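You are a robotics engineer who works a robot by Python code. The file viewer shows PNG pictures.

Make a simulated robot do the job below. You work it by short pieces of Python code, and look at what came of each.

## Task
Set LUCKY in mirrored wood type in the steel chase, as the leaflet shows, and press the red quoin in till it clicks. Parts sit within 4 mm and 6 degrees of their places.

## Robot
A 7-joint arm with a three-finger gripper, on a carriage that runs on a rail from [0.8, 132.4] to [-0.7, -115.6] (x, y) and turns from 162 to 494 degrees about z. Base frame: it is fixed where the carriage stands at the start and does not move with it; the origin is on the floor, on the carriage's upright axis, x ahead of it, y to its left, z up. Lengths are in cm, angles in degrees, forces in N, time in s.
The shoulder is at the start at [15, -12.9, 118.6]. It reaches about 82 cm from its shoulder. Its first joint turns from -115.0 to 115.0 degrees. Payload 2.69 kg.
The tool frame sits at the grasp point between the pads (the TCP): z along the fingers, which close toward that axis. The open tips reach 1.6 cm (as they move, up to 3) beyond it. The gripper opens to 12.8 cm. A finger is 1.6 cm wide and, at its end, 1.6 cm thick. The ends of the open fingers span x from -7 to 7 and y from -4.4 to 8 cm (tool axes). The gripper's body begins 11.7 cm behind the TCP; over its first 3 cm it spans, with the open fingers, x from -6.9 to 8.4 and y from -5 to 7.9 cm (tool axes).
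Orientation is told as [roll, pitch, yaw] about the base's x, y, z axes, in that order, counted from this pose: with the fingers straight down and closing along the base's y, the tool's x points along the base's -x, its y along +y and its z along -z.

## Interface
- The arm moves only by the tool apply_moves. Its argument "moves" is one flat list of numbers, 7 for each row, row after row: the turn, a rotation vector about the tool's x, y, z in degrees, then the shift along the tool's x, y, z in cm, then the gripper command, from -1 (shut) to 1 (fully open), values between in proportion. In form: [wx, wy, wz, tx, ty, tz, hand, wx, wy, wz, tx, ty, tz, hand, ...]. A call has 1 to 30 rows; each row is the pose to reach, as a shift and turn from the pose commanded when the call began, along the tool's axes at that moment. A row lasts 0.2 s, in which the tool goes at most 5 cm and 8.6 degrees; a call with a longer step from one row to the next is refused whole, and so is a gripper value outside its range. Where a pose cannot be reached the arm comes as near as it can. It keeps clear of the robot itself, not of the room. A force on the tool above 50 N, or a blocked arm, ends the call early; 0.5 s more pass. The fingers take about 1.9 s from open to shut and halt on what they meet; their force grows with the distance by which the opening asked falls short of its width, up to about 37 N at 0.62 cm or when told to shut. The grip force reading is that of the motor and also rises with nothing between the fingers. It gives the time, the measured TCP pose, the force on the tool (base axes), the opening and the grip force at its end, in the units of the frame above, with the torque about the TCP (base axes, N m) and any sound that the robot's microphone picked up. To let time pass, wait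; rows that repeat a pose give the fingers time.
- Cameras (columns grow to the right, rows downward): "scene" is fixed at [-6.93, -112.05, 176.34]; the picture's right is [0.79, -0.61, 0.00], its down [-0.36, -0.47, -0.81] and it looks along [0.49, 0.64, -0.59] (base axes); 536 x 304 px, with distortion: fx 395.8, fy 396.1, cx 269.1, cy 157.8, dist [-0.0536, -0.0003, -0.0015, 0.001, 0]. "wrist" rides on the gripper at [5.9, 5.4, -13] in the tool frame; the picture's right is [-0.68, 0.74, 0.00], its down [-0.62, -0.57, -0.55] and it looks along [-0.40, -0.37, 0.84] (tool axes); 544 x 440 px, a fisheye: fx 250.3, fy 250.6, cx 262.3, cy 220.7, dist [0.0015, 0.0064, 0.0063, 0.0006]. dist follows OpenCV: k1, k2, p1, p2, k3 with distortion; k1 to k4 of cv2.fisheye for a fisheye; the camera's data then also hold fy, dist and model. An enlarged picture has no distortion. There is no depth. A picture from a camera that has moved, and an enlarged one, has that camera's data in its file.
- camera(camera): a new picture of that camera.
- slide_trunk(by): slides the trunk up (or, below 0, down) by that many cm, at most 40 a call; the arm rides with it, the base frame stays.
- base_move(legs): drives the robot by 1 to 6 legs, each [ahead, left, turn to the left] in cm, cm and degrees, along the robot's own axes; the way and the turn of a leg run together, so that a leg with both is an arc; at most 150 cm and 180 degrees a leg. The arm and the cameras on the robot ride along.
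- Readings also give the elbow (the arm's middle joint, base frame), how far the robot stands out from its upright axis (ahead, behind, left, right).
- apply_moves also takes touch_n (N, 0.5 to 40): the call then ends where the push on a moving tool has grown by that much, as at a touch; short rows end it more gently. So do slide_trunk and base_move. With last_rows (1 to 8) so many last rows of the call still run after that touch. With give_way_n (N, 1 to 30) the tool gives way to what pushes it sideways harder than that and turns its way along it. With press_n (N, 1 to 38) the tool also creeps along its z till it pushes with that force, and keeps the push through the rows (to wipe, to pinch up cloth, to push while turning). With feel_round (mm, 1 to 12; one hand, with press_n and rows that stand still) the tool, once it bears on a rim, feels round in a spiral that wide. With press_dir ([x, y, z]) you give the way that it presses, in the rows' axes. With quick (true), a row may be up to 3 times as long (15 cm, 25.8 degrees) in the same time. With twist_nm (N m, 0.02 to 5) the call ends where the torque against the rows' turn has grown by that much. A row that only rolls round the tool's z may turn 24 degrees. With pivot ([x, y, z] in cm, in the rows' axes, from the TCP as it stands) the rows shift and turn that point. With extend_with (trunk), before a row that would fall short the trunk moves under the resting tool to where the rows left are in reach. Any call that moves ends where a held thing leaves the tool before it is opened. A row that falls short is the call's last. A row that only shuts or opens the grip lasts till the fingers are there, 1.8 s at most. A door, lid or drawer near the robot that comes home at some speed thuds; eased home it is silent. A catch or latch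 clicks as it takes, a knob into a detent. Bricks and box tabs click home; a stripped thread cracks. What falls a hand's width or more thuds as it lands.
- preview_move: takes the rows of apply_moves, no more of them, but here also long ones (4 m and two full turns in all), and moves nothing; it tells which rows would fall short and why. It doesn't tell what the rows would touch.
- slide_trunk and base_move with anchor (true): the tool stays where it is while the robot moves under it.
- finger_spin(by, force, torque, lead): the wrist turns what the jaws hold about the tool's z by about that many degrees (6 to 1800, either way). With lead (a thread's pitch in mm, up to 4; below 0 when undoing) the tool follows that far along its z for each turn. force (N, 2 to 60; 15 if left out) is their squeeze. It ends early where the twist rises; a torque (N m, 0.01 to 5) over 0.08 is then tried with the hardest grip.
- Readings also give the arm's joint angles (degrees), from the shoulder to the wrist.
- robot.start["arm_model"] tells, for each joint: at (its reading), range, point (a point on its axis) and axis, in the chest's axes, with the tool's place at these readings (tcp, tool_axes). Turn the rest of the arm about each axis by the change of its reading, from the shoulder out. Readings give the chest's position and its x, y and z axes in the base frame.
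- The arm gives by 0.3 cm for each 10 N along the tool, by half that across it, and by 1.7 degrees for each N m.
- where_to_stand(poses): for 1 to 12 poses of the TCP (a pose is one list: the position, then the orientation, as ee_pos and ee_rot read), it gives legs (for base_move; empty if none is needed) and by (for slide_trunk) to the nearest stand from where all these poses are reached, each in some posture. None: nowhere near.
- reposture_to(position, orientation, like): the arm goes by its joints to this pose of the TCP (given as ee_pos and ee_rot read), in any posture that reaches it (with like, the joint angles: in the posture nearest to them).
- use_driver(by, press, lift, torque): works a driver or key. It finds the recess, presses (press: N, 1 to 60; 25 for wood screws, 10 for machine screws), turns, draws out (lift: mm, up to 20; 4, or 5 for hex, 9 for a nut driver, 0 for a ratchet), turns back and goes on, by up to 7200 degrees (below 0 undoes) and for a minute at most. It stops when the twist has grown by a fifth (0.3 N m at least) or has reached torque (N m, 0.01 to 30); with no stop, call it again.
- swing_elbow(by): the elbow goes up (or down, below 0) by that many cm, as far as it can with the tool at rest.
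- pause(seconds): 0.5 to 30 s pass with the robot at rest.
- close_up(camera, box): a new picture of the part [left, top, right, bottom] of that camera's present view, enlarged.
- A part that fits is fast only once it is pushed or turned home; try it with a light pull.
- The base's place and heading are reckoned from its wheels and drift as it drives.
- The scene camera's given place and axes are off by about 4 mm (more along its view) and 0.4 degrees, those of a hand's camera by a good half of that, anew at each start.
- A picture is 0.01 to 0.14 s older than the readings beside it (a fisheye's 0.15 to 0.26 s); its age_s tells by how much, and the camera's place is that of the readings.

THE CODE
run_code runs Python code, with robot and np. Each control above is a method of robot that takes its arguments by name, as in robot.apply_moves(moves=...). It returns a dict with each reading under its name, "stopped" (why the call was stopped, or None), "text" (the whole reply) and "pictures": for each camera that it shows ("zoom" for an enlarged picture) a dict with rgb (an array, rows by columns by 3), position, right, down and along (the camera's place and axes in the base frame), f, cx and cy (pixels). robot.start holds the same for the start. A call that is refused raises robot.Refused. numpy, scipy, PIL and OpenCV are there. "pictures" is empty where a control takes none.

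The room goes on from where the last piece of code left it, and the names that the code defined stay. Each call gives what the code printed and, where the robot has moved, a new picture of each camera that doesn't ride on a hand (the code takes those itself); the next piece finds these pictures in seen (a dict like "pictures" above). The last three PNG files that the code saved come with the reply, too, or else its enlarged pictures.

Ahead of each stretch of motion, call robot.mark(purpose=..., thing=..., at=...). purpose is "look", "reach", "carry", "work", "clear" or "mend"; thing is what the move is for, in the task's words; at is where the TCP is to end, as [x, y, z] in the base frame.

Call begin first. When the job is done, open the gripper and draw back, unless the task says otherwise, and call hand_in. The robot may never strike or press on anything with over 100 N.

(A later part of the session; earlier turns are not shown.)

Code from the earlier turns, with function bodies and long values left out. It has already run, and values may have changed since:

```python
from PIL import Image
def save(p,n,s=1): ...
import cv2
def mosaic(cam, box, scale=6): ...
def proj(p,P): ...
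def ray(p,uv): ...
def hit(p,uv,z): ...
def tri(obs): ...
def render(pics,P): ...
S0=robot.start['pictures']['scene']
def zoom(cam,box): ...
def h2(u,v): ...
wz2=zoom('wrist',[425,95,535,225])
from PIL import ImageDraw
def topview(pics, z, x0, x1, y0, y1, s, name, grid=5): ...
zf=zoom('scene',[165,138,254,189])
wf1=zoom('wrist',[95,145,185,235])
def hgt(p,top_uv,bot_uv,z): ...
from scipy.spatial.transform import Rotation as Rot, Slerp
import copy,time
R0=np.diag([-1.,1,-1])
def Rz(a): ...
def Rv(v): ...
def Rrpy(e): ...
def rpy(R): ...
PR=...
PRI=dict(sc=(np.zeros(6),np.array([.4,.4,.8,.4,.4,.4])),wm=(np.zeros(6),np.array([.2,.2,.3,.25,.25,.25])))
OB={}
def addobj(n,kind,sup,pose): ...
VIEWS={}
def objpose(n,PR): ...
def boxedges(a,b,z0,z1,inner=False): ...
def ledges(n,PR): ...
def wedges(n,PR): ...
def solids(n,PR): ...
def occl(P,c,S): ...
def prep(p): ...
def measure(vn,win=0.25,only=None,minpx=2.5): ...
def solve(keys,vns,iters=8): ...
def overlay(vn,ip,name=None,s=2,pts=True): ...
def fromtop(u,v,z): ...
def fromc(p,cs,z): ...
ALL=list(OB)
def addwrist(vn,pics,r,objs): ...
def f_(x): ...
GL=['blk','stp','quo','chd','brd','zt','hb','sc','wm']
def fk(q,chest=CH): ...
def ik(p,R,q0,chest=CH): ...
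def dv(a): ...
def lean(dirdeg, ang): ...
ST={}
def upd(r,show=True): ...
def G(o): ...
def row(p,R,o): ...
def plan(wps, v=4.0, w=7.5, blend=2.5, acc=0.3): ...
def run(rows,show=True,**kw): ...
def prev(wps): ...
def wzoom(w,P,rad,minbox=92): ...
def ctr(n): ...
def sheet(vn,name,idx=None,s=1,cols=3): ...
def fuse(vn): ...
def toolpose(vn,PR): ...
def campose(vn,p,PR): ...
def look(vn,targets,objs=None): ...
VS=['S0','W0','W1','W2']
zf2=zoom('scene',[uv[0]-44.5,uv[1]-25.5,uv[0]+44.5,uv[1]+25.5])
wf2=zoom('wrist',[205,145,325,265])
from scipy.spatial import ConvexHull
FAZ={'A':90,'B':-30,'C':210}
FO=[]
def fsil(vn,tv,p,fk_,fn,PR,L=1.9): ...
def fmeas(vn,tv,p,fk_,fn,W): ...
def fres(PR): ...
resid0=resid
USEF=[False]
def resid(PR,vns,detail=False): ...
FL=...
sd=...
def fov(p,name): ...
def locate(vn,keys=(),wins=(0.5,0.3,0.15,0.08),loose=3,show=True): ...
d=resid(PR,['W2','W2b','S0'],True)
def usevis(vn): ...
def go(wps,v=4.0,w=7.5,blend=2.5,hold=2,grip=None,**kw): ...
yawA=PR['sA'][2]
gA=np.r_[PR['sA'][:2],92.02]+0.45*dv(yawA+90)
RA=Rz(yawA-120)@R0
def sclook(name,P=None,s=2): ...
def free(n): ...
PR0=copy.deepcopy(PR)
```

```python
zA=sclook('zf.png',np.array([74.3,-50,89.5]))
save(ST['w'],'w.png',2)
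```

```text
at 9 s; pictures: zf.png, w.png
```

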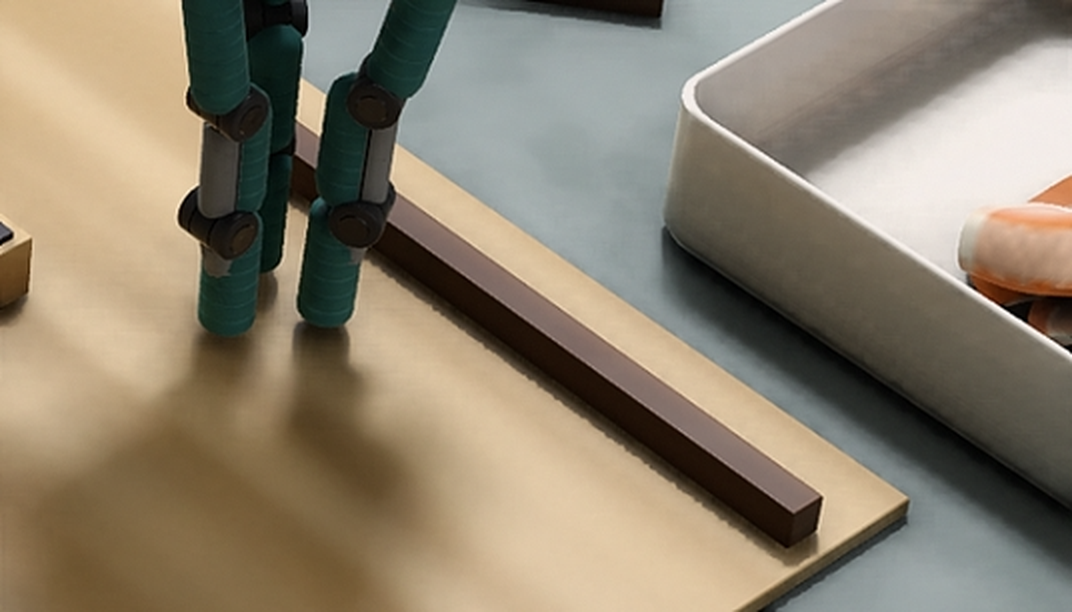

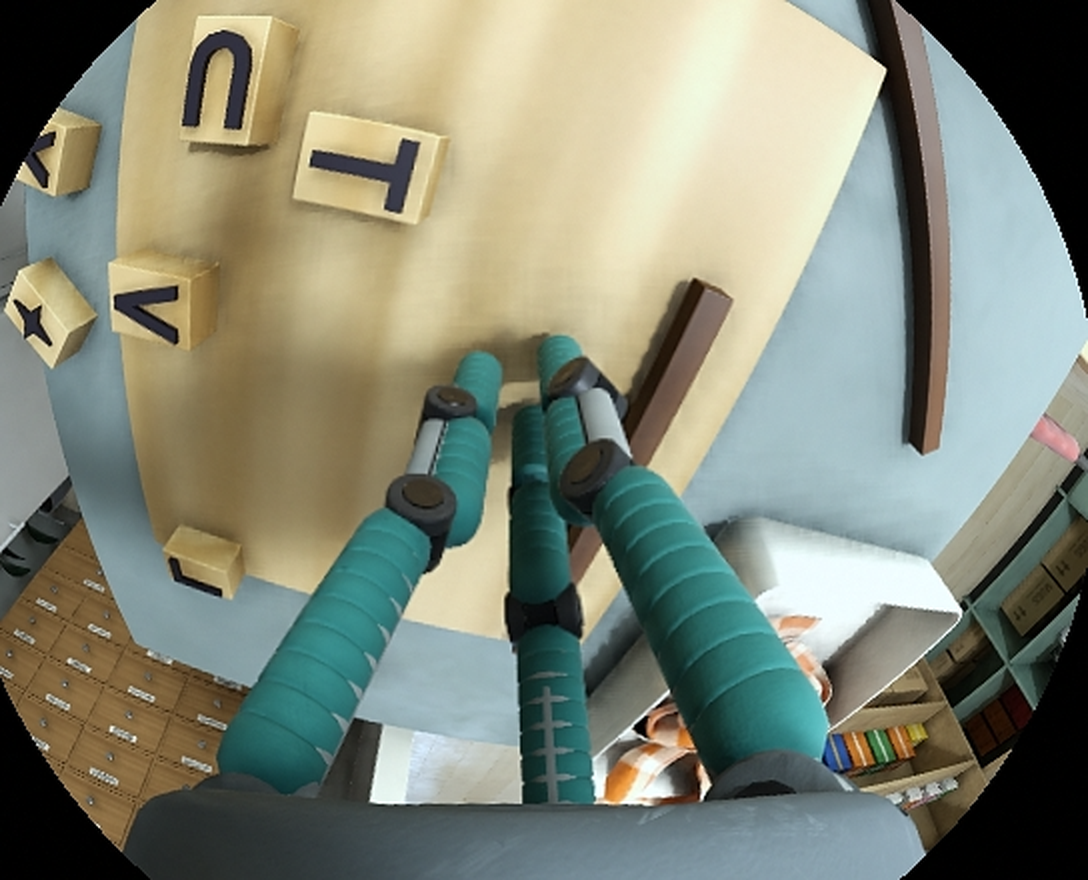

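```python
def retire(n,new,pose,sup):
    # keep old pose of n as 'new' in earlier views
    OB[new]=(OB[n][0],sup); PR[new]=np.array(pose,float)
    for V in VIEWS.values():
        V['objs']=[new if o==n else o for o in V['objs']]
        V['obs']=[(i,new if o==n else o,r) for i,o,r in V.get('obs',[])]
ALL=list(ALL); VIEWS['S0']['objs']=list(ALL)
retire('sA','sA0',PR0['sA'],'board'); PRI.pop('sA')
qa=campose('S0',zA,PR); qw=campose('W3',ST['w'],PR)
e1=np.mean([hit(qa,h2(*c),89.94) for c in [(794,513),(823,497)]],0); e2=np.mean([hit(qw,h2(*c),89.94) for c in [(707,289),(733,300)]],0); print(e1,e2)
addobj('sA','stp2','board',[*((e1+e2)/2)[:2],np.degrees(np.arctan2(*(e2-e1)[1::-1]))]); PR['stp2']=PR['stp'].copy()
look('W3',[(e2-[0,1.5,0],3.),(ctr('sA')-[0,7,0],4),(ctr('T'),3.5),(ctr('V'),3.5),(ctr('U'),3.5),(ctr('L'),4),(ctr('sB')+7*dv(-50),4),(ctr('sB')-7*dv(-50),4)])
VIEWS['S3']=dict(cam='scene',pics=[zA],objs=['sA','board'])
locate('W3',['sA'])
for w_ in (0.25,0.12,0.08):
    measure('S3',w_);measure('W3',w_); sd,m=solve(['sA','stp2','v_W3'],['S3','W3']); print(PR['sA'],PR['stp2'],PR['stp'],m)
overlay('W3',0,'o0.png');overlay('S3',0,'o1.png');
```

```text
[ 73.62 -60.26  89.94] [ 73.98 -39.47  89.94]
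W3 corr [ 0.26  0.09  0.01  0.11 -0.    0.08] med 0.67 tool [ 68.98 -44.9   92.01] [  0.08   0.12 -30.37]
   sA [ 73.81 -49.87  88.89] [0.01 0.01 0.05]
[ 73.8  -49.86  88.95] [20.82  1.13  1.32] [20.84  1.14  1.29] 0.6578719997931741
[ 73.8  -49.86  88.95] [20.82  1.13  1.32] [20.84  1.14  1.29] 0.6091916836052448
[ 73.8  -49.86  88.96] [20.82  1.13  1.32] [20.84  1.14  1.29] 0.5603758031510023
at 9 s; pictures: o0.png, o1.png
```

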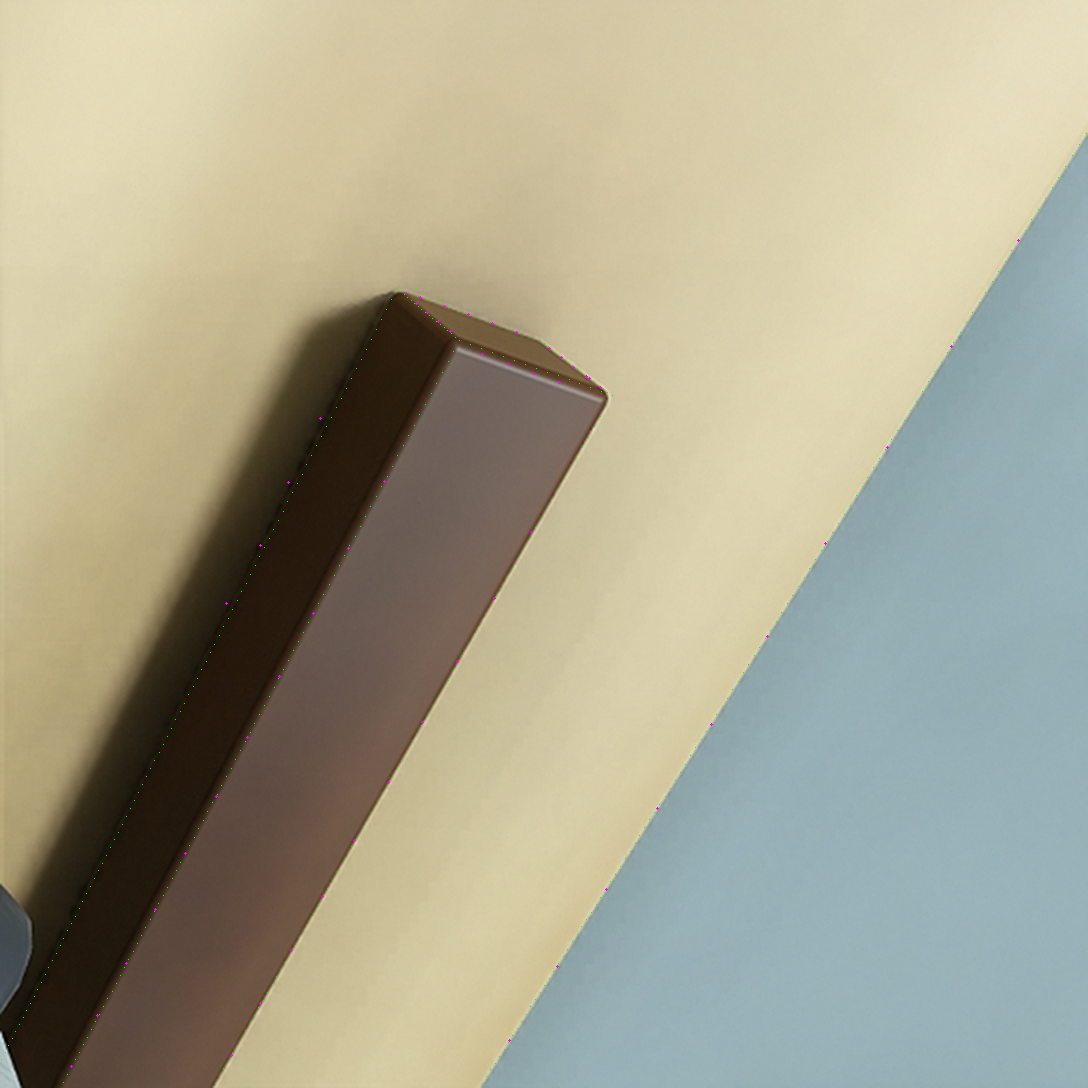

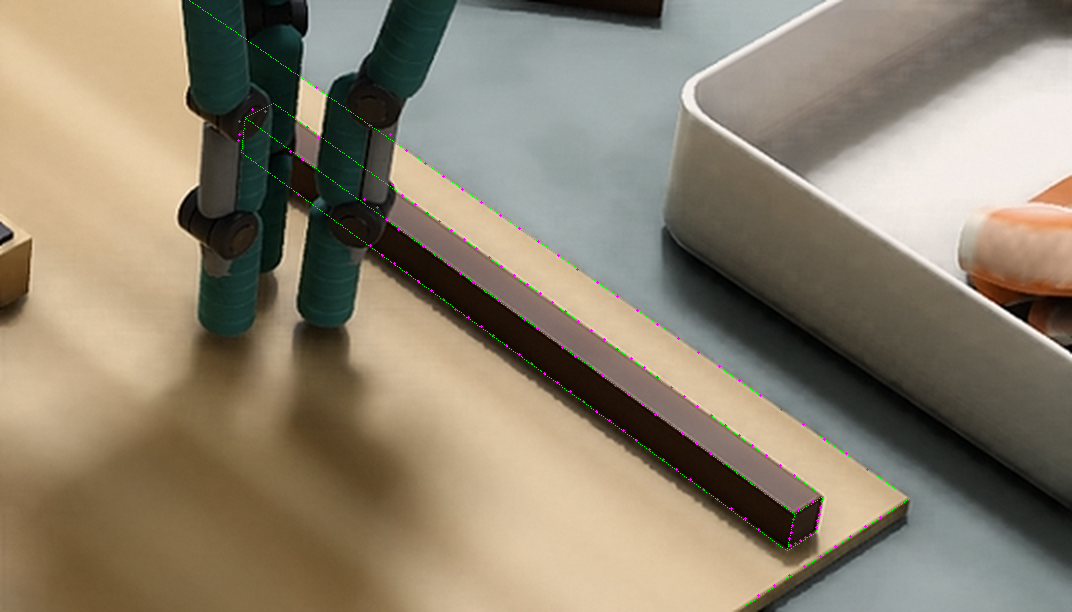

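```python
OB['sA']=('stp','board')
def ztip(o): return 2.91-6+np.sqrt(36-(o/2+0.8-3.3)**2)
def fingers(p,R,o): return {k:p+R@((o/2+0.8)*dv(a)+[0,0,ztip(o)]) for k,a in FAZ.items()}
def inobj(n,P): o,R=objpose(n,PR); return (np.array(P)-o)@R
def stripgrasp(n,R,single,d,depth=0.68):
    o,Ro=objpose(n,PR); return o+Ro@[d,0,1.3]-R@(0.455*dv(FAZ[single])+[0,0,ztip(2.05)-depth])
yawA=PR['sA'][2]; RA=lean(yawA-90,4.5)@Rz(yawA-120)@R0
gA=stripgrasp('sA',RA,'B',4.0)
for o in (4.2,2.07): print(o,{k:inobj('sA',v) for k,v in fingers(gA,RA,o).items()})
usevis('W3'); ST['p']=ST['p']-[0.1,0.04,0]
wp=[(ST['p']+[0,0,3.2],ST['R'],2.5),(gA-RA[:,2]*3,RA,4.2)]
prev(wp+[(gA,RA,4.2)])
```

```text
4.2 {'A': array([ 6.51, -1.97,  0.6 ]), 'B': array([4.  , 2.37, 0.26]), 'C': array([ 1.49, -1.97,  0.6 ])}
2.07 {'A': array([ 5.59, -1.42,  0.73]), 'B': array([4.  , 1.32, 0.51]), 'C': array([ 2.41, -1.42,  0.73])}
5 every row is in reach
at 9 s; pictures: scene
```

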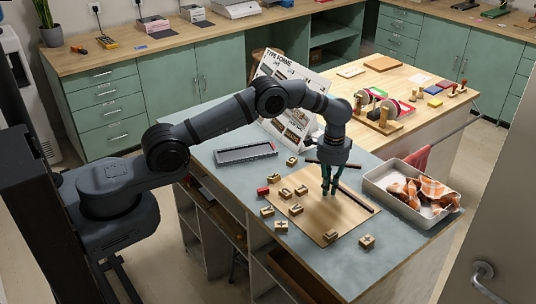

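```python
robot.mark(purpose='mend',thing='first wooden strip',at=[float(x) for x in gA])
go(wp,v=3,blend=1.5)
def ends(n,d=8.8): o,R=objpose(n,PR); return [(o+R@[s*d,0,1],3.2) for s in (1,-1)]
look('W4',ends('sA')+[(ctr('sA')+[0,3,0],3.5),(ctr('T'),3.5),(ctr('V'),3.5),(ctr('U'),3.5),(ctr('L'),4)]+ends('sB'))
locate('W4',['sA']); sheet('W4','o1.png'); print('aim',ST['aim'][0],rpy(ST['aim'][1]))
t,R=toolpose('W4',PR); print({k:inobj('sA',v) for k,v in fingers(t,R,ST['r']['opening']).items()})
sclook('zf.png');
```

```text
{'time_s': 10.2, 'ee_pos': [73.85, -45.72, 95.06], 'ee_rot': [2.2, -3.8, -31.2], 'ft_force': [0.2, -0.1, 1.1], 'moment': [0.01, 0.01, 0.0], 'opening': 4.2, 'gripper_force': 0.1, 'joint angles': [13.3, 0.4, 75.3, 27.2, -24.3, 87.1, -8.7], 'stopped': None}
    ['mean force: [0.17, 0.22, 0.28]', "joints allow a turn about the tool's z of: [190.0, -160.0]", 'chest position: [-0.12, -29.32, 120.51]']
W4 corr [ 0.25  0.17 -0.07  0.09  0.12  0.04] med 0.75 tool [ 74.   -45.65  95.01] [  2.21  -3.69 -31.15]
   sA [ 73.81 -49.87  88.98] [0.   0.01 0.03]
aim [ 73.93 -45.86  95.01] [  2.25  -3.9  -31.12]
{'A': array([ 6.74, -1.79,  3.59]), 'B': array([4.23, 2.55, 3.26]), 'C': array([ 1.71, -1.78,  3.59])}
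at 10 s; pictures: scene, o1.png, zf.png
```

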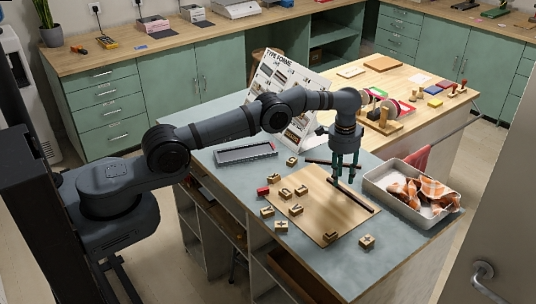

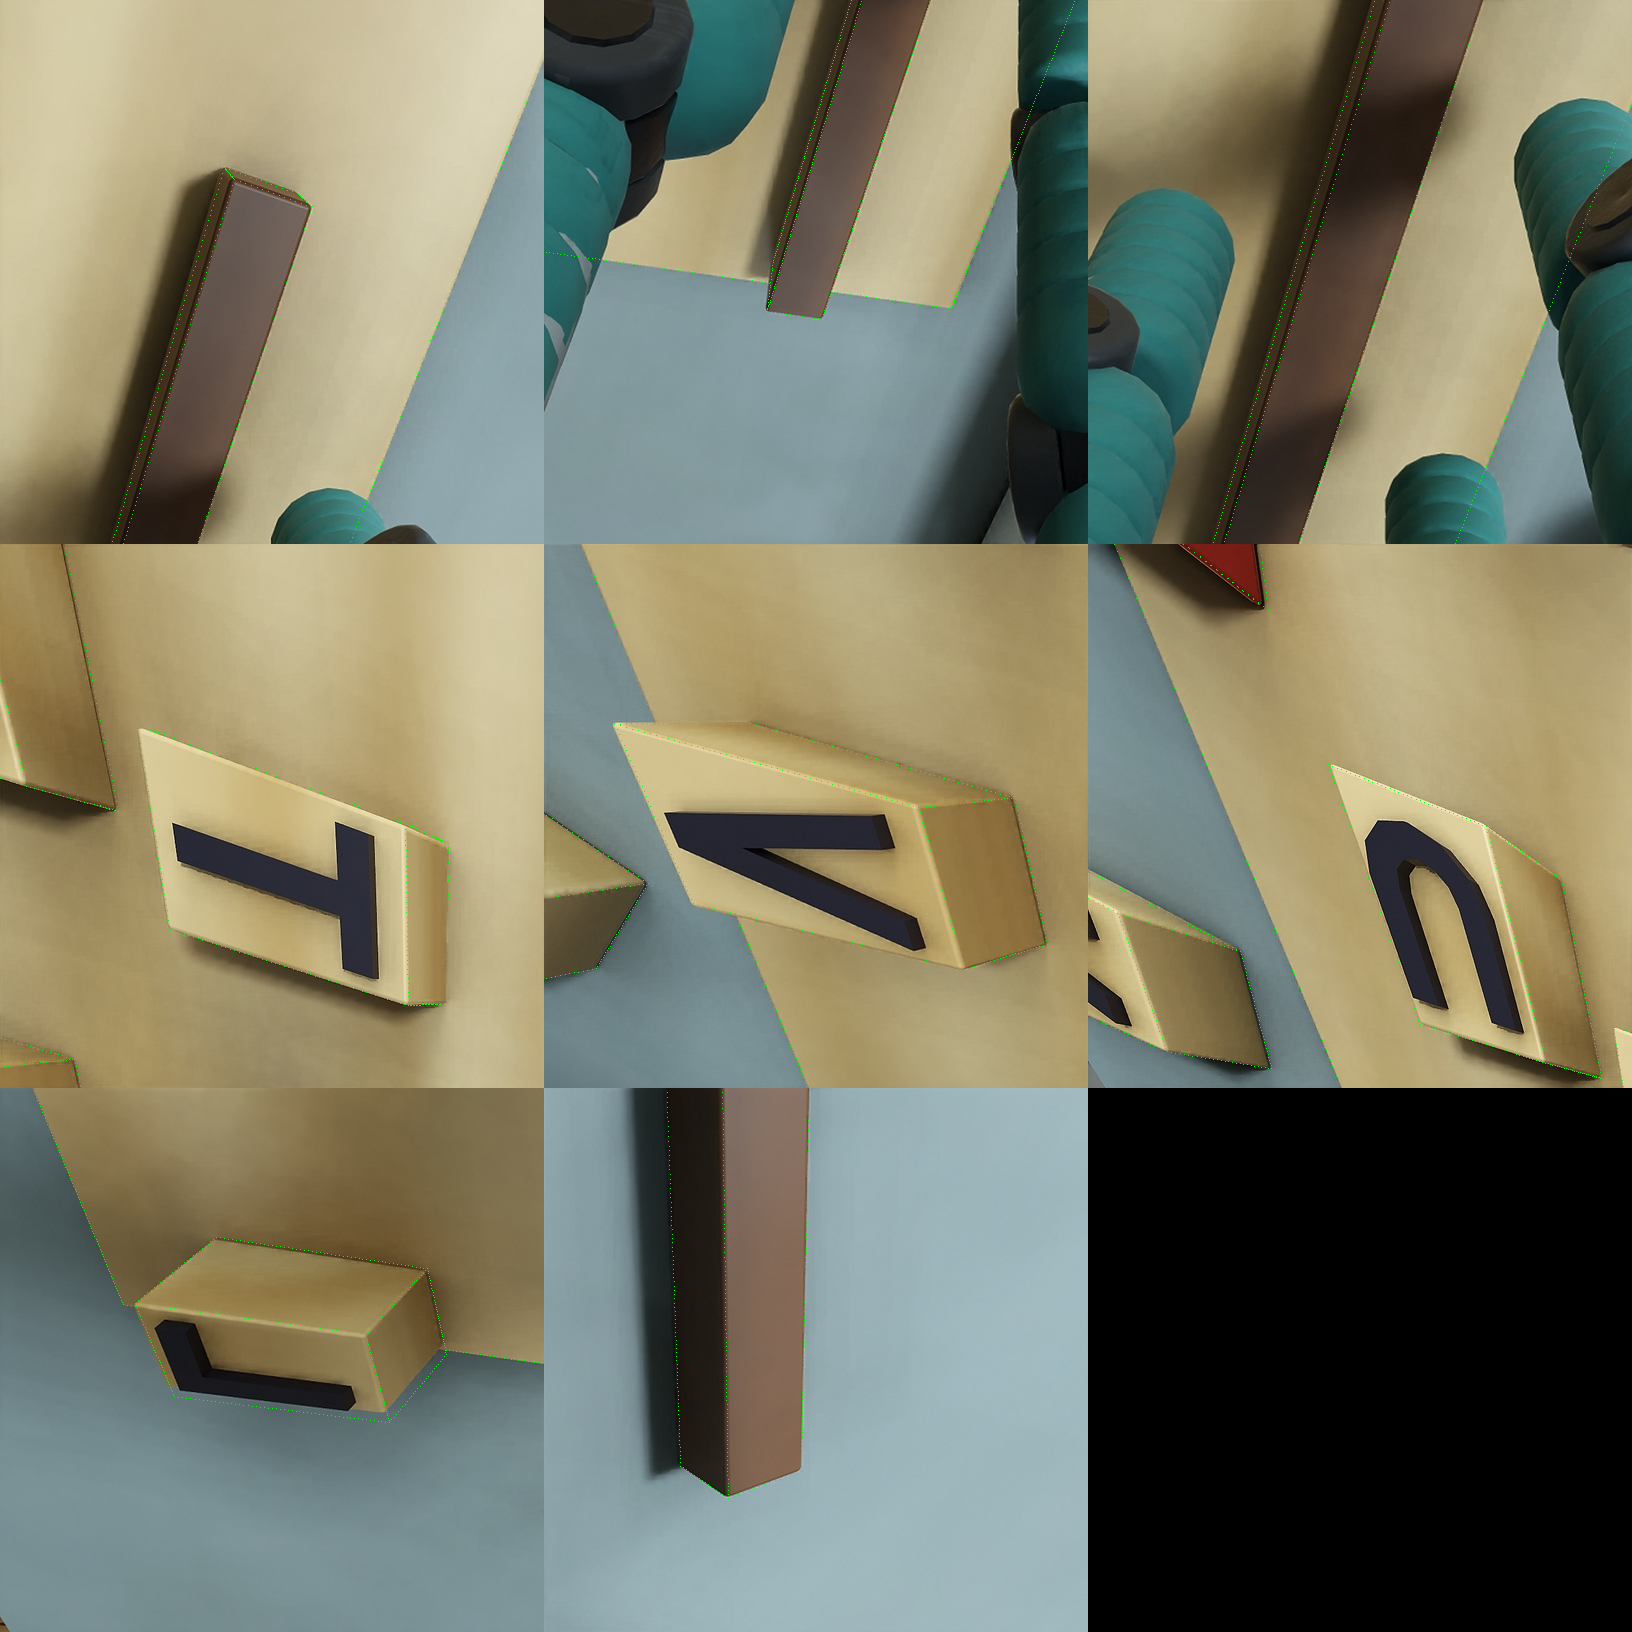

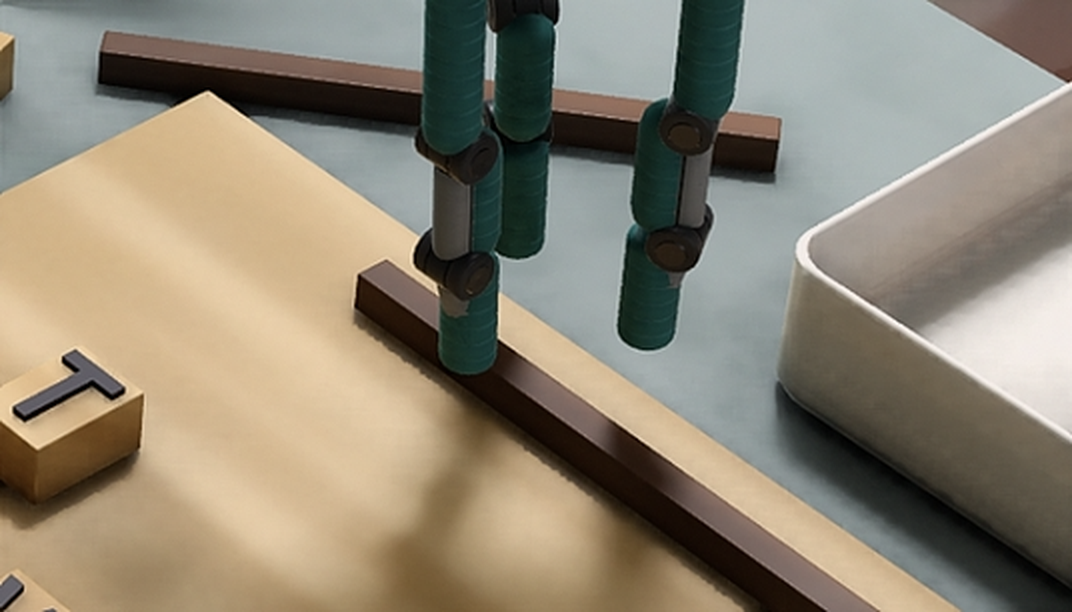

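```python
BL=['Y','U','T','V','L','s2','C','s1','K']
for n in BL: PR['w_'+n]=np.array([PR['blk'][0]])
PR['w_L'][0]=2.5
def dims(n,PR):
    k=OB[n][0]; d=PR[k].copy()
    if k=='blk': d[0]=PR['w_'+n.split('_')[0]][0]
    return d
def ledges(n,PR):
    kind=OB[n][0]
    if kind=='chd':
        L,W,t,hp,hw=PR['chd']; E=boxedges(L/2+t,W/2+t,0,hp+hw)+boxedges(L/2,W/2,hp,hp+hw)[:8]
    elif kind=='brd': E=boxedges(PR['brd'][0]/2,PR['brd'][1]/2,0,PR['hb'][0])[:4]
    else: d=dims(n,PR); E=boxedges(d[0]/2,d[1]/2,0,d[2])
    return np.array(E,float)
solids0=solids
def solids(n,PR):
    if OB[n][0]!='blk': return solids0(n,PR)
    o,R=objpose(n,PR); d=dims(n,PR); return [(o,R,np.array([-d[0]/2,-d[1]/2,0])+.012,np.array([d[0]/2,d[1]/2,d[2]])-.012)]
zf4=sclook('zf.png'); wf4=zoom('wrist',[205,145,325,265]); PR['f4']=np.array([2.9,2.9])
FL=[x for x in FL if not(x[0]=='S0' and x[1]=='W2')]+[('W4','W4',wf4,'f4',f) for f in 'ABC']+[('S0','W4',zf4,'f4',f) for f in 'ABC']
VS=['S0','W0','W1','W2b','W3','W4','S3']
PRI['v_W2b']=(np.zeros(6),np.array([.15]*3+[.2]*3))
t0=time.time()
for it,w_ in enumerate((0.2,0.1,0.08)):
    for vn in VS: measure(vn,w_)
    FO[:]=[fmeas(*x,max(3,(0.3 if it==0 else 0.15)*x[2]['f']/(15 if x[0]!='S0' else 110))) for x in FL]
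    USEF[0]=True; sd,m=solve(ALL+['sA0']+GL+['w_'+n for n in BL]+['v_W0','v_W1','v_W2b','v_W3','v_W4','fg','f0','f2','f4'],VS,iters=8); USEF[0]=False
    print(m,np.median(abs(fres(PR))),time.time()-t0)
for k in sd: print(k,PR[k],sd[k])
fov(zf4,'zf.png')
```

```text
0.45413467709424993 0.39728936526116476 5.600923776626587
0.42601506204455514 0.4111107825180583 10.872715711593628
0.41685845510174235 0.3905152043044323 16.07415747642517
chase [ 60.63  -8.84 -19.62] [0.06 0.07 0.07]
board [ 64.08 -44.97  -0.42] [0.04 0.04 0.06]
sA [ 73.55 -49.93  88.94] [0.05 0.04 0.06]
sB [ 82.16 -33.92 -51.  ] [0.06 0.05 0.06]
Y [  47.3   -39.68 -103.04] [0.04 0.04 0.12]
U [ 56.95 -36.95 181.32] [0.04 0.05 0.11]
T [ 62.11 -38.97 -90.32] [0.04 0.04 0.09]
V [ 54.6  -44.9  -90.63] [0.04 0.04 0.1 ]
Q [  51.89  -31.45 -107.49] [0.05 0.05 0.25]
L [ 55.27 -59.62 -89.96] [0.04 0.04 0.13]
s2 [ 62.37 -67.26 -90.31] [0.04 0.04 0.18]
C [ 70.68 -24.17 107.94] [0.05 0.06 0.28]
s1 [ 46.82 -47.14  51.99] [0.04 0.04 0.12]
K [ 59.01 -28.46  88.59 -81.17  -2.66 -15.75] [0.05 0.05 0.06 0.22 0.21 0.25]
sA0 [ 69.07 -45.01  89.55] [0.04 0.04 0.06]
blk [2.73 3.97 2.05] [5.   0.01 0.  ]
stp [20.75  1.13  1.3 ] [0.03 0.   0.01]
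quo [1.49 3.94 2.18] [0.01 0.01 0.01]
chd [20.95  6.63  1.12  0.81  1.09] [0.03 0.01 0.   0.01 0.01]
brd [25.87 31.87] [0.04 0.04]
zt [88.13] [0.06]
hb [0.59] [0.]
sc [-0.53  0.34 -0.04 -0.03  0.06  0.49] [0.1  0.07 0.17 0.02 0.05 0.04]
wm [ 0.04  0.16 -0.06  0.02  0.01 -0.07] [0.01 0.04 0.06 0.03 0.04 0.04]
w_Y [2.75] [0.01]
w_U [2.65] [0.01]
w_T [2.67] [0.01]
w_V [2.73] [0.01]
w_L [2.5] [0.01]
w_s2 [2.75] [0.01]
w_C [2.52] [0.02]
w_s1 [2.73] [0.01]
w_K [2.85] [0.01]
v_W0 [ 0.08 -0.08  0.04 -0.08 -0.02  0.09] [0.06 0.05 0.04 0.04 0.04 0.04]
v_W1 [ 0.03 -0.01 -0.01  0.12 -0.04 -0.02] [0.06 0.05 0.04 0.04 0.04 0.04]
v_W2b [-0.27 -0.1   0.09 -0.12  0.15 -0.06] [0.04 0.04 0.03 0.04 0.04 0.04]
v_W3 [ 0.03 -0.02  0.05  0.02 -0.03  0.04] [0.04 0.04 0.04 0.04 0.04 0.04]
v_W4 [ 0.    0.06 -0.03  0.01  0.09 -0.02] [0.05 0.04 0.04 0.04 0.04 0.04]
fg [0.79 0.25] [0.   0.06]
f0 [7.2  1.56] [0.01 0.05]
f2 [2.79 2.93] [0.01 0.06]
f4 [2.91 2.91] [0.01 0.06]
at 10 s; pictures: zf.png
```

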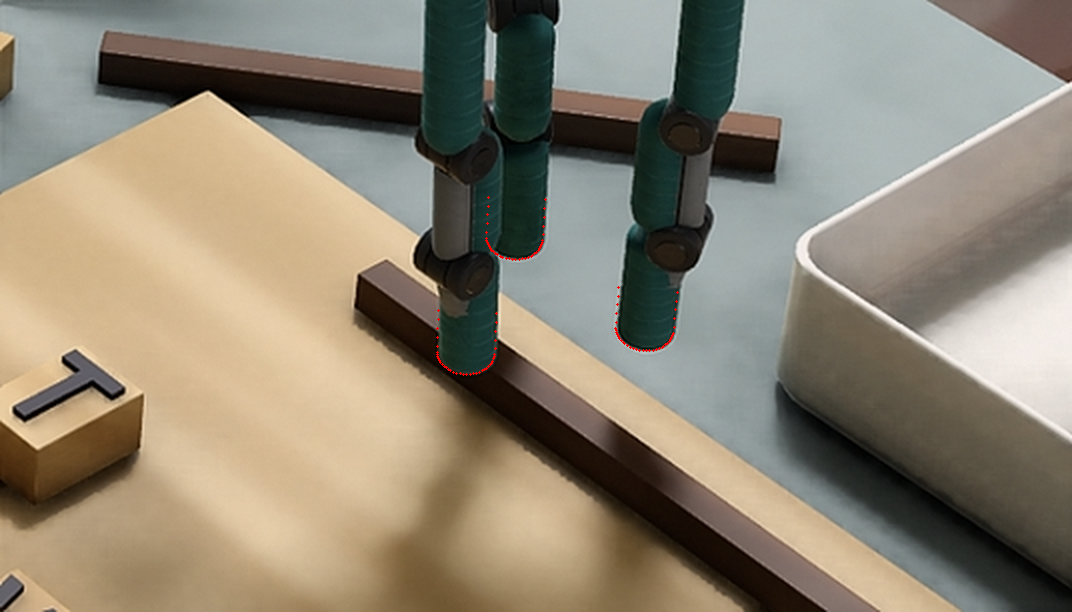

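```python
def ztip(o): return 2.95-6+np.sqrt(36-(o/2+0.8-3.3)**2)
PR0=copy.deepcopy(PR)
usevis('W4'); gA=stripgrasp('sA',RA,'B',4.2,depth=0.64)
print({k:inobj('sA',v) for k,v in fingers(gA,RA,4.2).items()})
robot.mark(purpose='reach',thing='first wooden strip',at=[float(x) for x in gA])
go([(gA,RA,4.2)],v=2,grip=1.7,hold=1)
look('W5',ends('sA')+[(ctr('sA')+[0,4,0],3.5),(ctr('T'),3.5),(ctr('V'),3.5),(ctr('U'),3.5),(ctr('L'),4)]+ends('sB'))
v5=VIEWS.pop('W5'); retire('sA','sA1',PR['sA'],'board'); VIEWS['W5']=v5
free('sA'); PRI['sA']=(PR['sA'].copy(),np.array([.3,.3,.1,3,5,1]))
locate('W5',['sA']); sheet('W5','o1.png',[0,1,2]); sclook('zf.png'); print(PR['sA1'],'aim',gA)
```

```text
{'A': array([ 6.71, -1.96,  0.64]), 'B': array([4.2 , 2.37, 0.3 ]), 'C': array([ 1.69, -1.96,  0.64])}
{'time_s': 12.5, 'ee_pos': [74.05, -45.91, 92.15], 'ee_rot': [2.6, -4.3, -31.1], 'ft_force': [-0.2, 0.7, 0.1], 'moment': [0.03, 0.02, 0.01], 'opening': 2.01, 'gripper_force': 17.5, 'joint angles': [13.0, 0.9, 77.7, 28.7, -22.0, 81.4, -6.9], 'stopped': None}
    ['mean force: [-0.07, 0.25, 0.14]', "joints allow a turn about the tool's z of: [180.0, -160.0]", 'chest position: [-0.09, -29.32, 120.51]']
W5 corr [-0.04 -0.02  0.07 -0.07  0.08 -0.05] med 0.63 tool [ 73.97 -45.95  92.28] [  2.45  -4.29 -31.2 ]
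   sA [ 73.7  -49.93  88.79  88.97  -2.12   0.07] [0.01 0.01 0.04 0.05 0.4  0.23]
[ 73.55 -49.93  88.94] aim [ 73.92 -45.74  92.18]
at 13 s; pictures: scene, o1.png, zf.png
```

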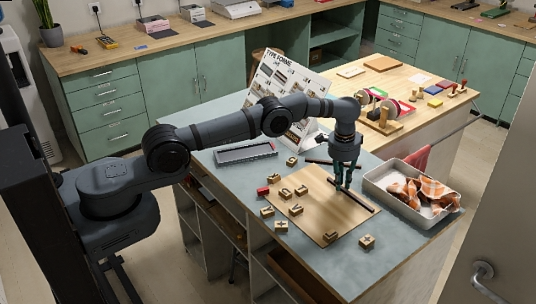

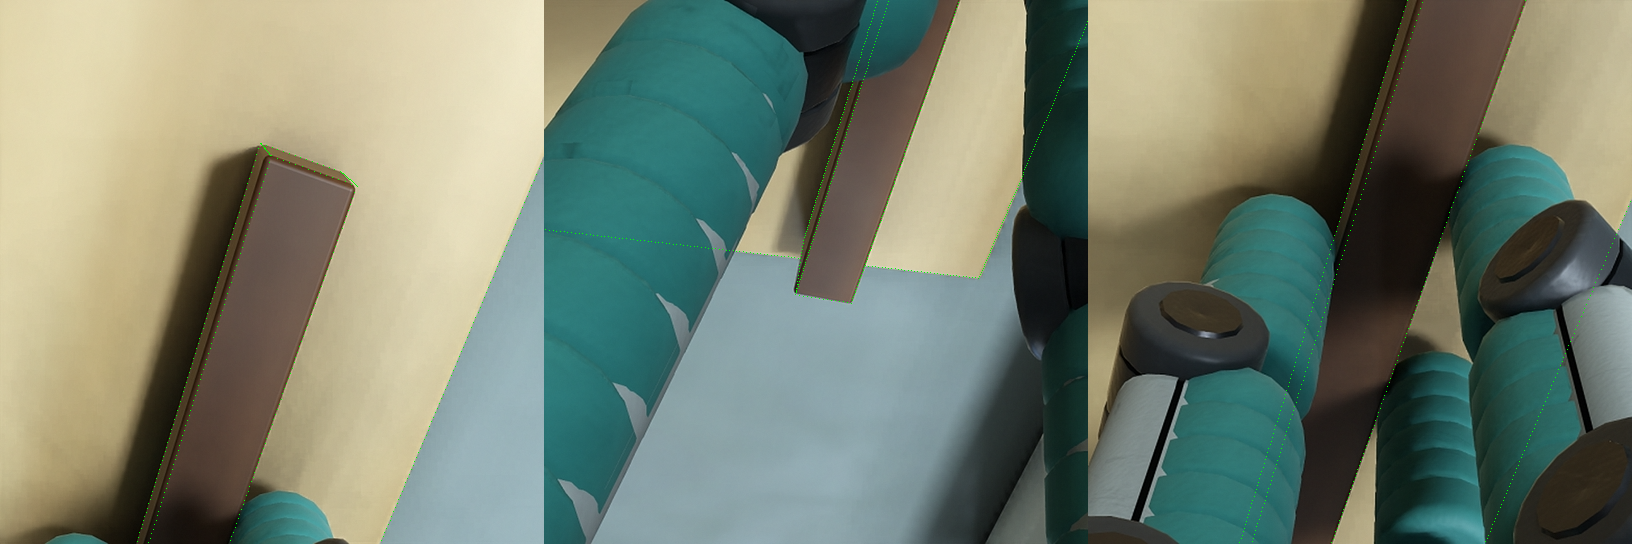

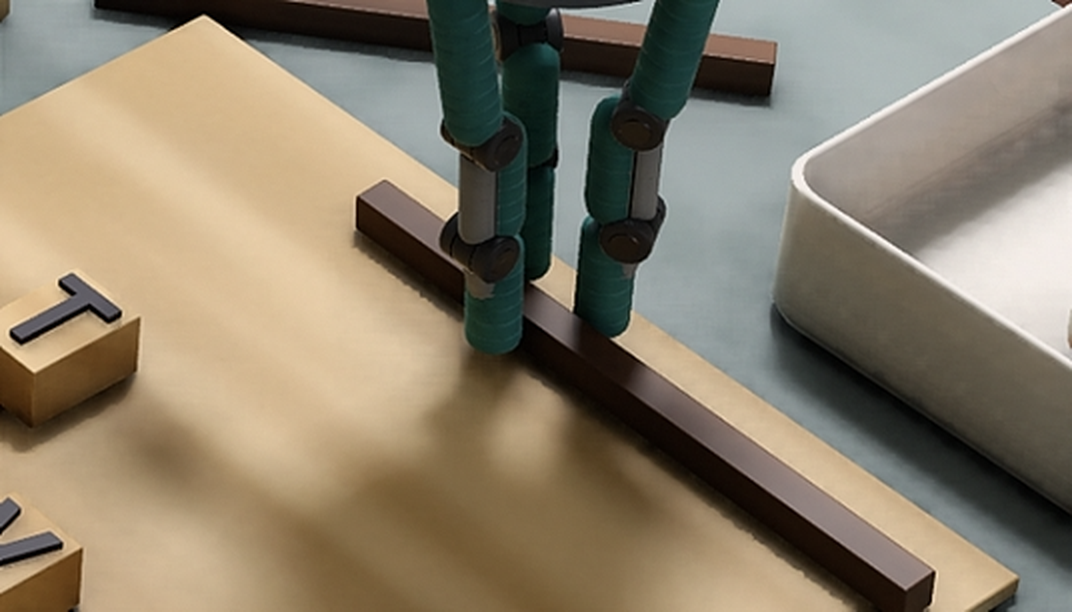

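```python
def inhand(vn,n):
    t,R=toolpose(vn,PR); o,Ro=objpose(n,PR); return R.T@(o-t),R.T@Ro
def toolfor(H,o,Ro): R=Ro@H[1].T; return o-R@H[0],R
def chp(u,v,z): o,R=objpose('chase',PR); return o+R@[u,v,z+PR['chd'][3]]
def inch(P): return inobj('chase',P)-[0,0,PR['chd'][3]]
def setfree(n,o,Ro):
    yaw=np.degrees(np.arctan2(Ro[1,0]-Ro[0,1],Ro[0,0]+Ro[1,1])); rv=np.degrees(Rot.from_matrix(Rz(-yaw)@Ro).as_rotvec())
    OB[n]=(OB[n][0],'free'); PR[n]=np.r_[o,yaw,rv[:2]]
def carried(vn,n,H,sd=(.15,.15,.06,1.5,2,1)):
    t,R=toolpose(vn,PR); setfree(n,t+R@H[0],R@H[1]); PRI[n]=(PR[n].copy(),np.array(sd,float))
H=inhand('W5','sA'); print(H)
cy=PR['chase'][2]
pT,RT=toolfor(H,chp(0,-2.6,0.5),Rz(cy+180)); print(pT,rpy(RT))
robot.mark(purpose='carry',thing='first wooden strip',at=[float(x) for x in pT])
usevis('W5')
go([(ST['p']+[-0.6,0.2,6],ST['R'],1.7),(pT+[0,0,5.2],RT,1.7),(pT+[0,0,1.5],RT,1.7)])
CT=lambda: [(chp(-9,-2,1),3.2),(chp(-9,2,1),3.2),(chp(-4,0,1),4.5),(chp(2,0,1),4.5),(chp(9,-2,1),3.5),(chp(9,2,1),3.5)]
look('W6',CT()+[(ctr('K'),3.5),(ctr('C'),3.5),(ctr('Q'),3.5)])
carried('W6','sA',H)
locate('W6',['sA','chase'],wins=(0.4,0.25,0.15,0.08),loose=1); sheet('W6','o1.png'); save(ST['w'],'w.png',2)
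```

```text
(array([-1.57, -3.69,  3.46]), array([[ 0.5 ,  0.86, -0.04],
       [ 0.87, -0.5 ,  0.03],
       [ 0.  , -0.05, -1.  ]]))
[56.12 -9.65 92.93] [ 1.44 -2.43 40.26]
{'time_s': 16.0, 'ee_pos': [56.11, -9.59, 94.39], 'ee_rot': [1.5, -2.4, 40.1], 'ft_force': [0.5, -0.2, -0.6], 'moment': [-0.01, 0.0, 0.04], 'opening': 2.01, 'gripper_force': 18.3, 'joint angles': [-5.6, -21.3, 42.4, 102.4, -6.5, 38.6, -26.4], 'stopped': None}
    ['mean force: [0.31, 0.37, -0.71]', "joints allow a turn about the tool's z of: [210.0, -150.0]", 'chest position: [-0.1, -29.32, 120.51]']
W6 corr [ 0.1  -0.11  0.04 -0.26  0.03 -0.  ] med 0.6 tool [56.15 -9.63 94.47] [ 1.24 -2.23 40.06]
   sA [ 59.79 -11.3   90.96 160.11   0.34   0.16] [0.01 0.01 0.04 0.04 0.32 0.19]
   chase [ 60.57  -8.96 -19.72] [0.01 0.01 0.03]
at 16 s; pictures: scene, o1.png, w.png
```

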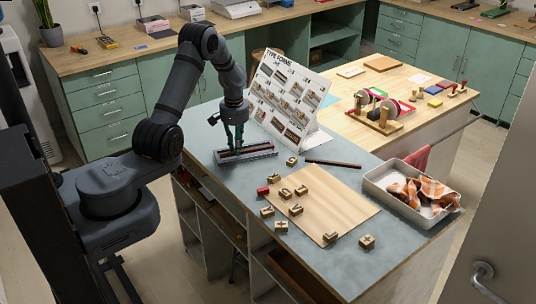

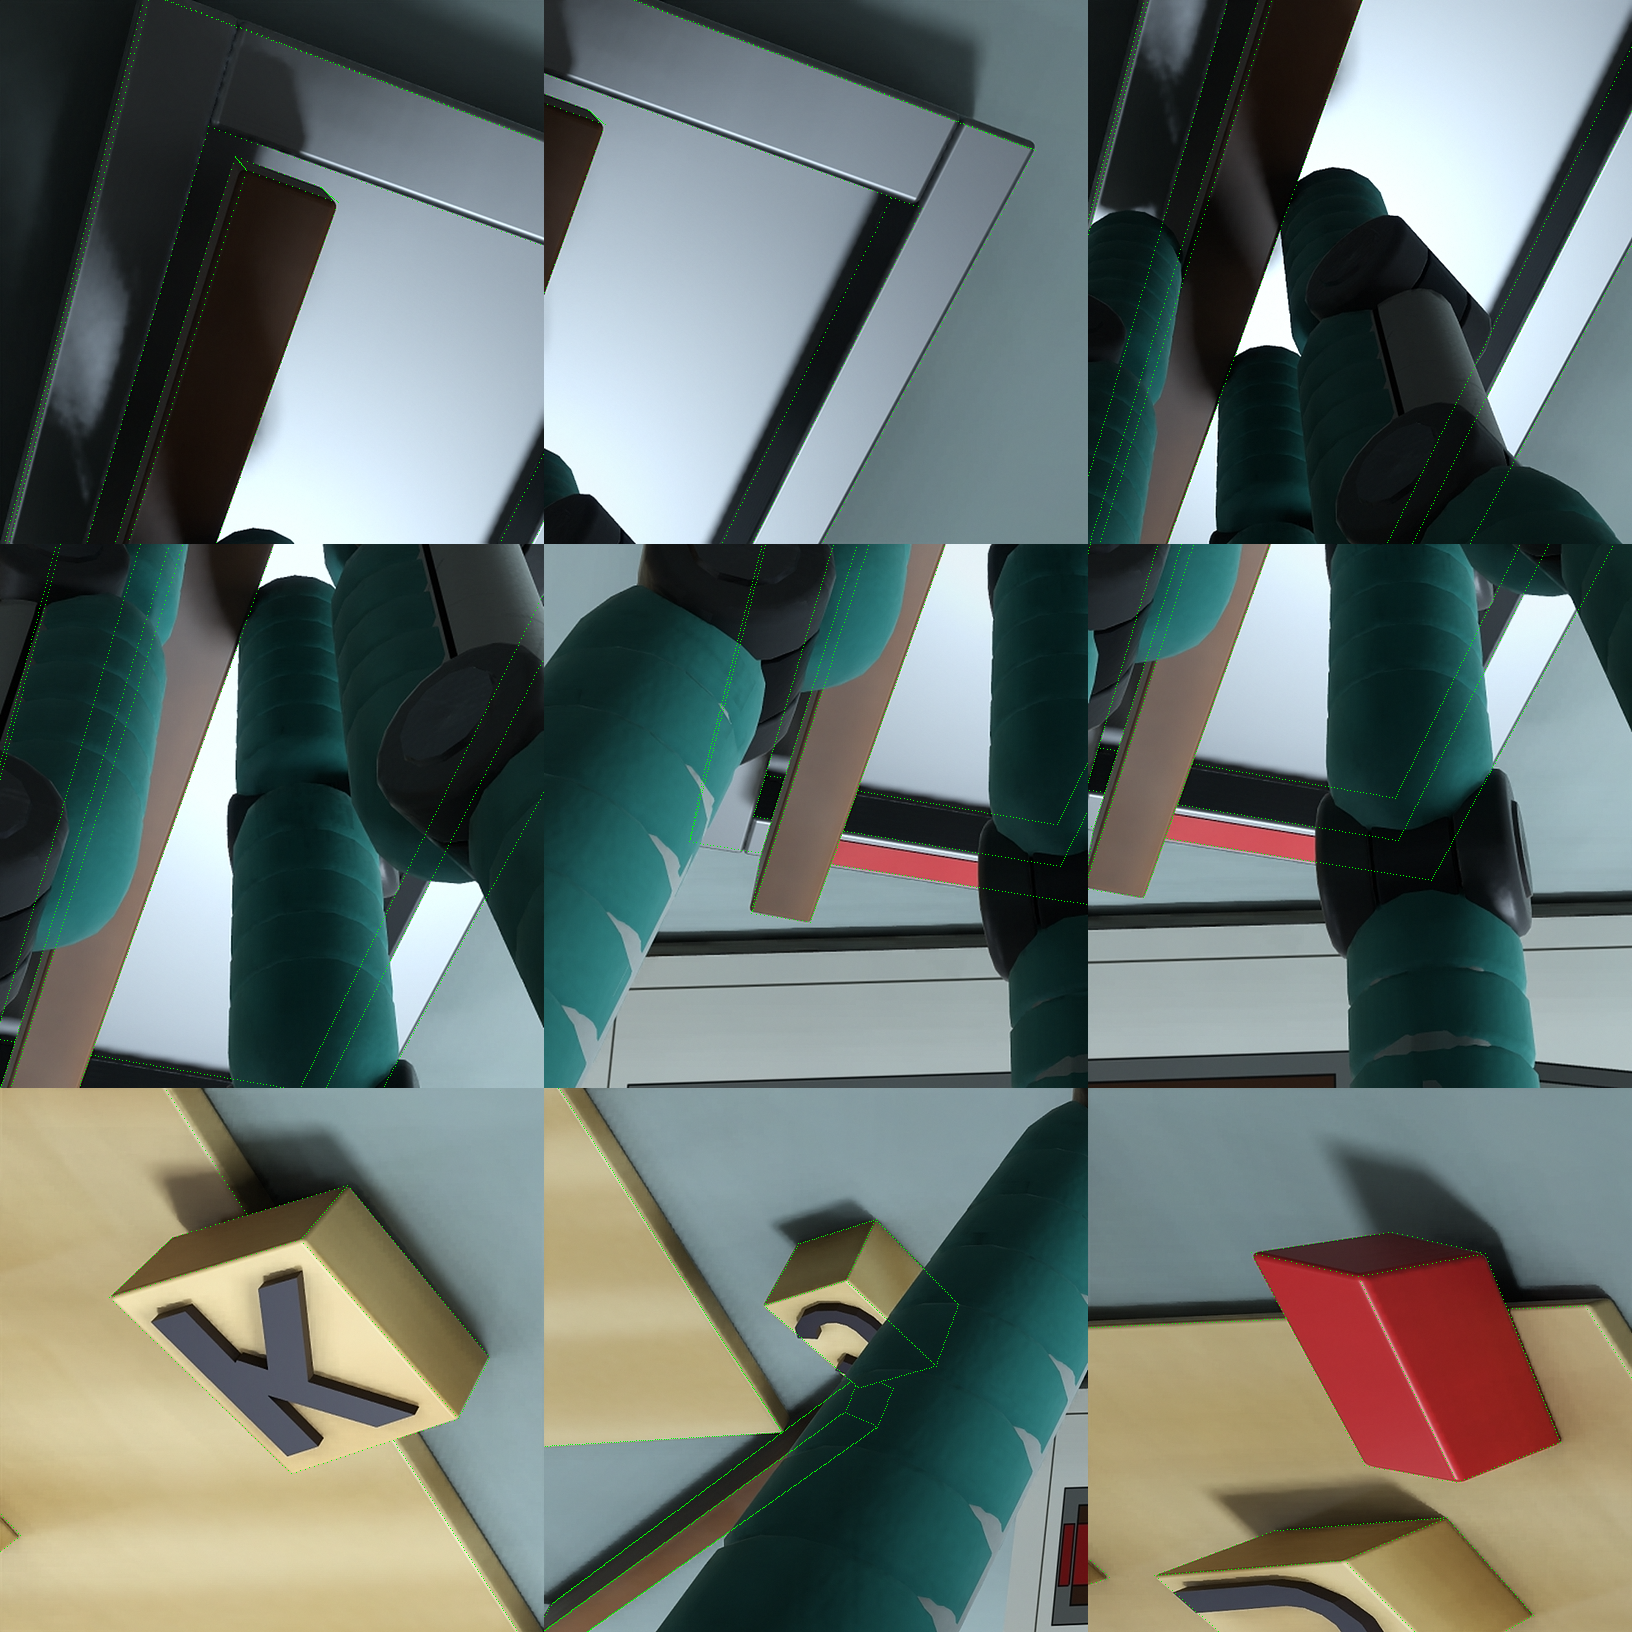

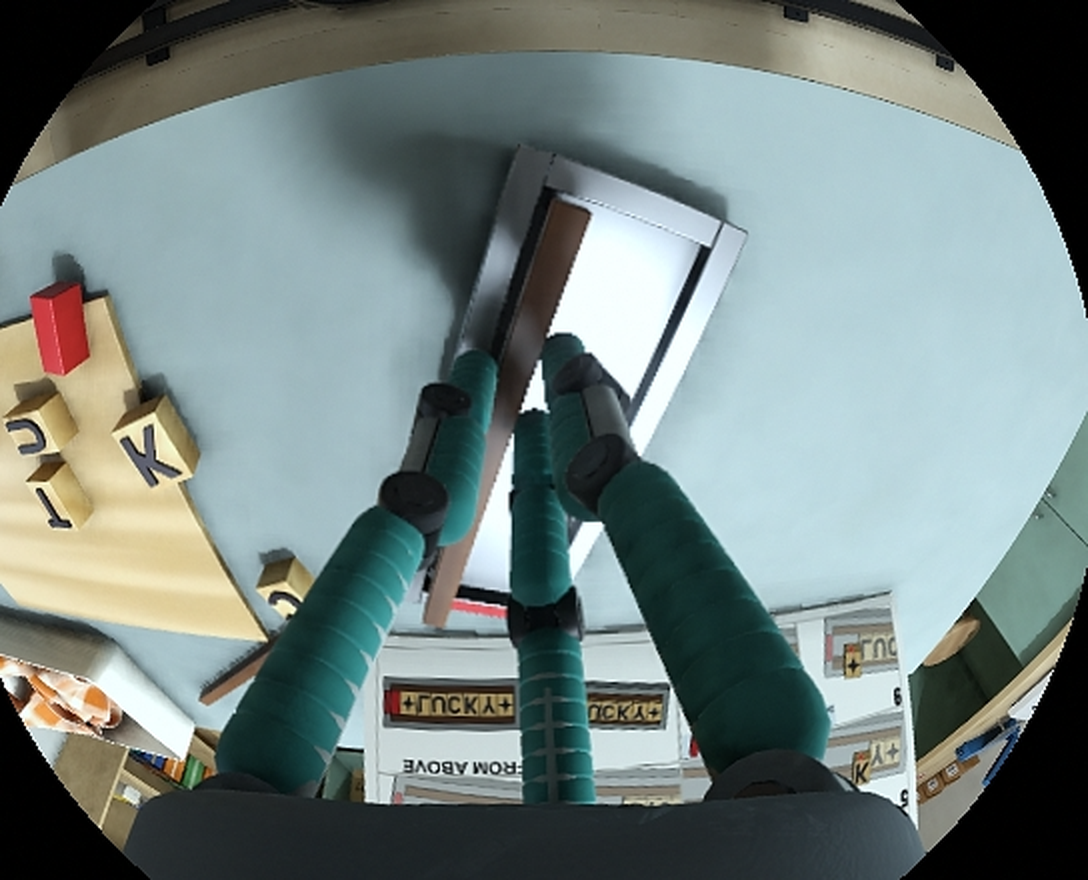

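```python
def scview(vn,objs,P=None):
    VIEWS[vn]=dict(cam='scene',pics=[sclook('zf.png',chp(0,0,1) if P is None else P)],objs=list(objs))
scview('S6',['chase','sA','C'])
VIEWS['W5']['objs'].remove('sA')
VS=['S0','W0','W1','W2b','W3','W4','S3','W6','S6']
for it,w_ in enumerate((0.12,0.08)):
    for vn in ('W6','S6','S0','W0'): measure(vn,w_)
    USEF[0]=True; sd,m=solve(ALL+['sA0','sA1']+GL+['w_'+n for n in BL]+['v_W0','v_W1','v_W2b','v_W3','v_W4','v_W6','fg','f0','f2','f4'],VS,iters=8); USEF[0]=False
for k in ['chase','sA','v_W6','K','w_K','w_C']+GL: print(k,PR[k],sd[k])
def rep(n):
    o,R=objpose(n,PR); d=dims(n,PR); Rc=objpose('chase',PR)[1]
    print(n,'centre',inch(o),'rot',Rot.from_matrix(Rc.T@R).as_euler('xyz',degrees=True),'corners',[inch(o+R@[a*d[0]/2,b*d[1]/2,0]) for a in(-1,1) for b in(-1,1)])
rep('sA'); t,R=toolpose('W6',PR); print({k:inch(v) for k,v in fingers(t,R,2.0).items()})
overlay('S6',0,'o0.png'); overlay('W6',1,'o1.png')
p=VIEWS['W6']['pics'][0]; Image.fromarray((255*(p['rgb']/255.)**0.45).astype('uint8')).resize((1088,1088),Image.LANCZOS).save('o2.png')
```

```text
chase [ 60.5   -8.89 -19.65] [0.04 0.05 0.05]
sA [ 59.75 -11.22  90.96 160.15  -0.08   0.19] [0.04 0.05 0.04 0.06 0.32 0.08]
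v_W6 [ 0.04 -0.06  0.07 -0.08 -0.01  0.03] [0.04 0.05 0.03 0.04 0.04 0.04]
K [ 58.98 -28.42  88.54 -81.43  -2.49 -15.61] [0.04 0.04 0.04 0.13 0.13 0.16]
w_K [2.84] [0.01]
w_C [2.55] [0.01]
blk [2.73 3.97 2.05] [5. 0. 0.]
stp [20.77  1.13  1.3 ] [0.02 0.   0.01]
quo [1.48 3.96 2.19] [0.01 0.01 0.01]
chd [20.96  6.62  1.11  0.87  1.15] [0.02 0.01 0.   0.01 0.01]
brd [25.91 31.92] [0.03 0.03]
zt [88.08] [0.04]
hb [0.59] [0.]
sc [-0.52  0.33 -0.18 -0.05  0.03  0.47] [0.09 0.06 0.14 0.02 0.04 0.03]
wm [ 0.04  0.16 -0.07  0.03  0.02 -0.1 ] [0.01 0.03 0.04 0.03 0.04 0.04]
sA centre [ 0.08 -2.45  2.01] rot [ -0.08   0.19 179.8 ] corners [array([10.47, -1.92,  2.04]), array([10.46, -3.05,  2.04]), array([-10.31,  -1.85,   1.97]), array([-10.31,  -2.98,   1.97])]
{'A': array([-5.47, -1.08,  2.84]), 'B': array([-3.93, -3.79,  2.71]), 'C': array([-2.36, -1.1 ,  2.84])}
at 16 s; pictures: o0.png, o1.png, o2.png
```

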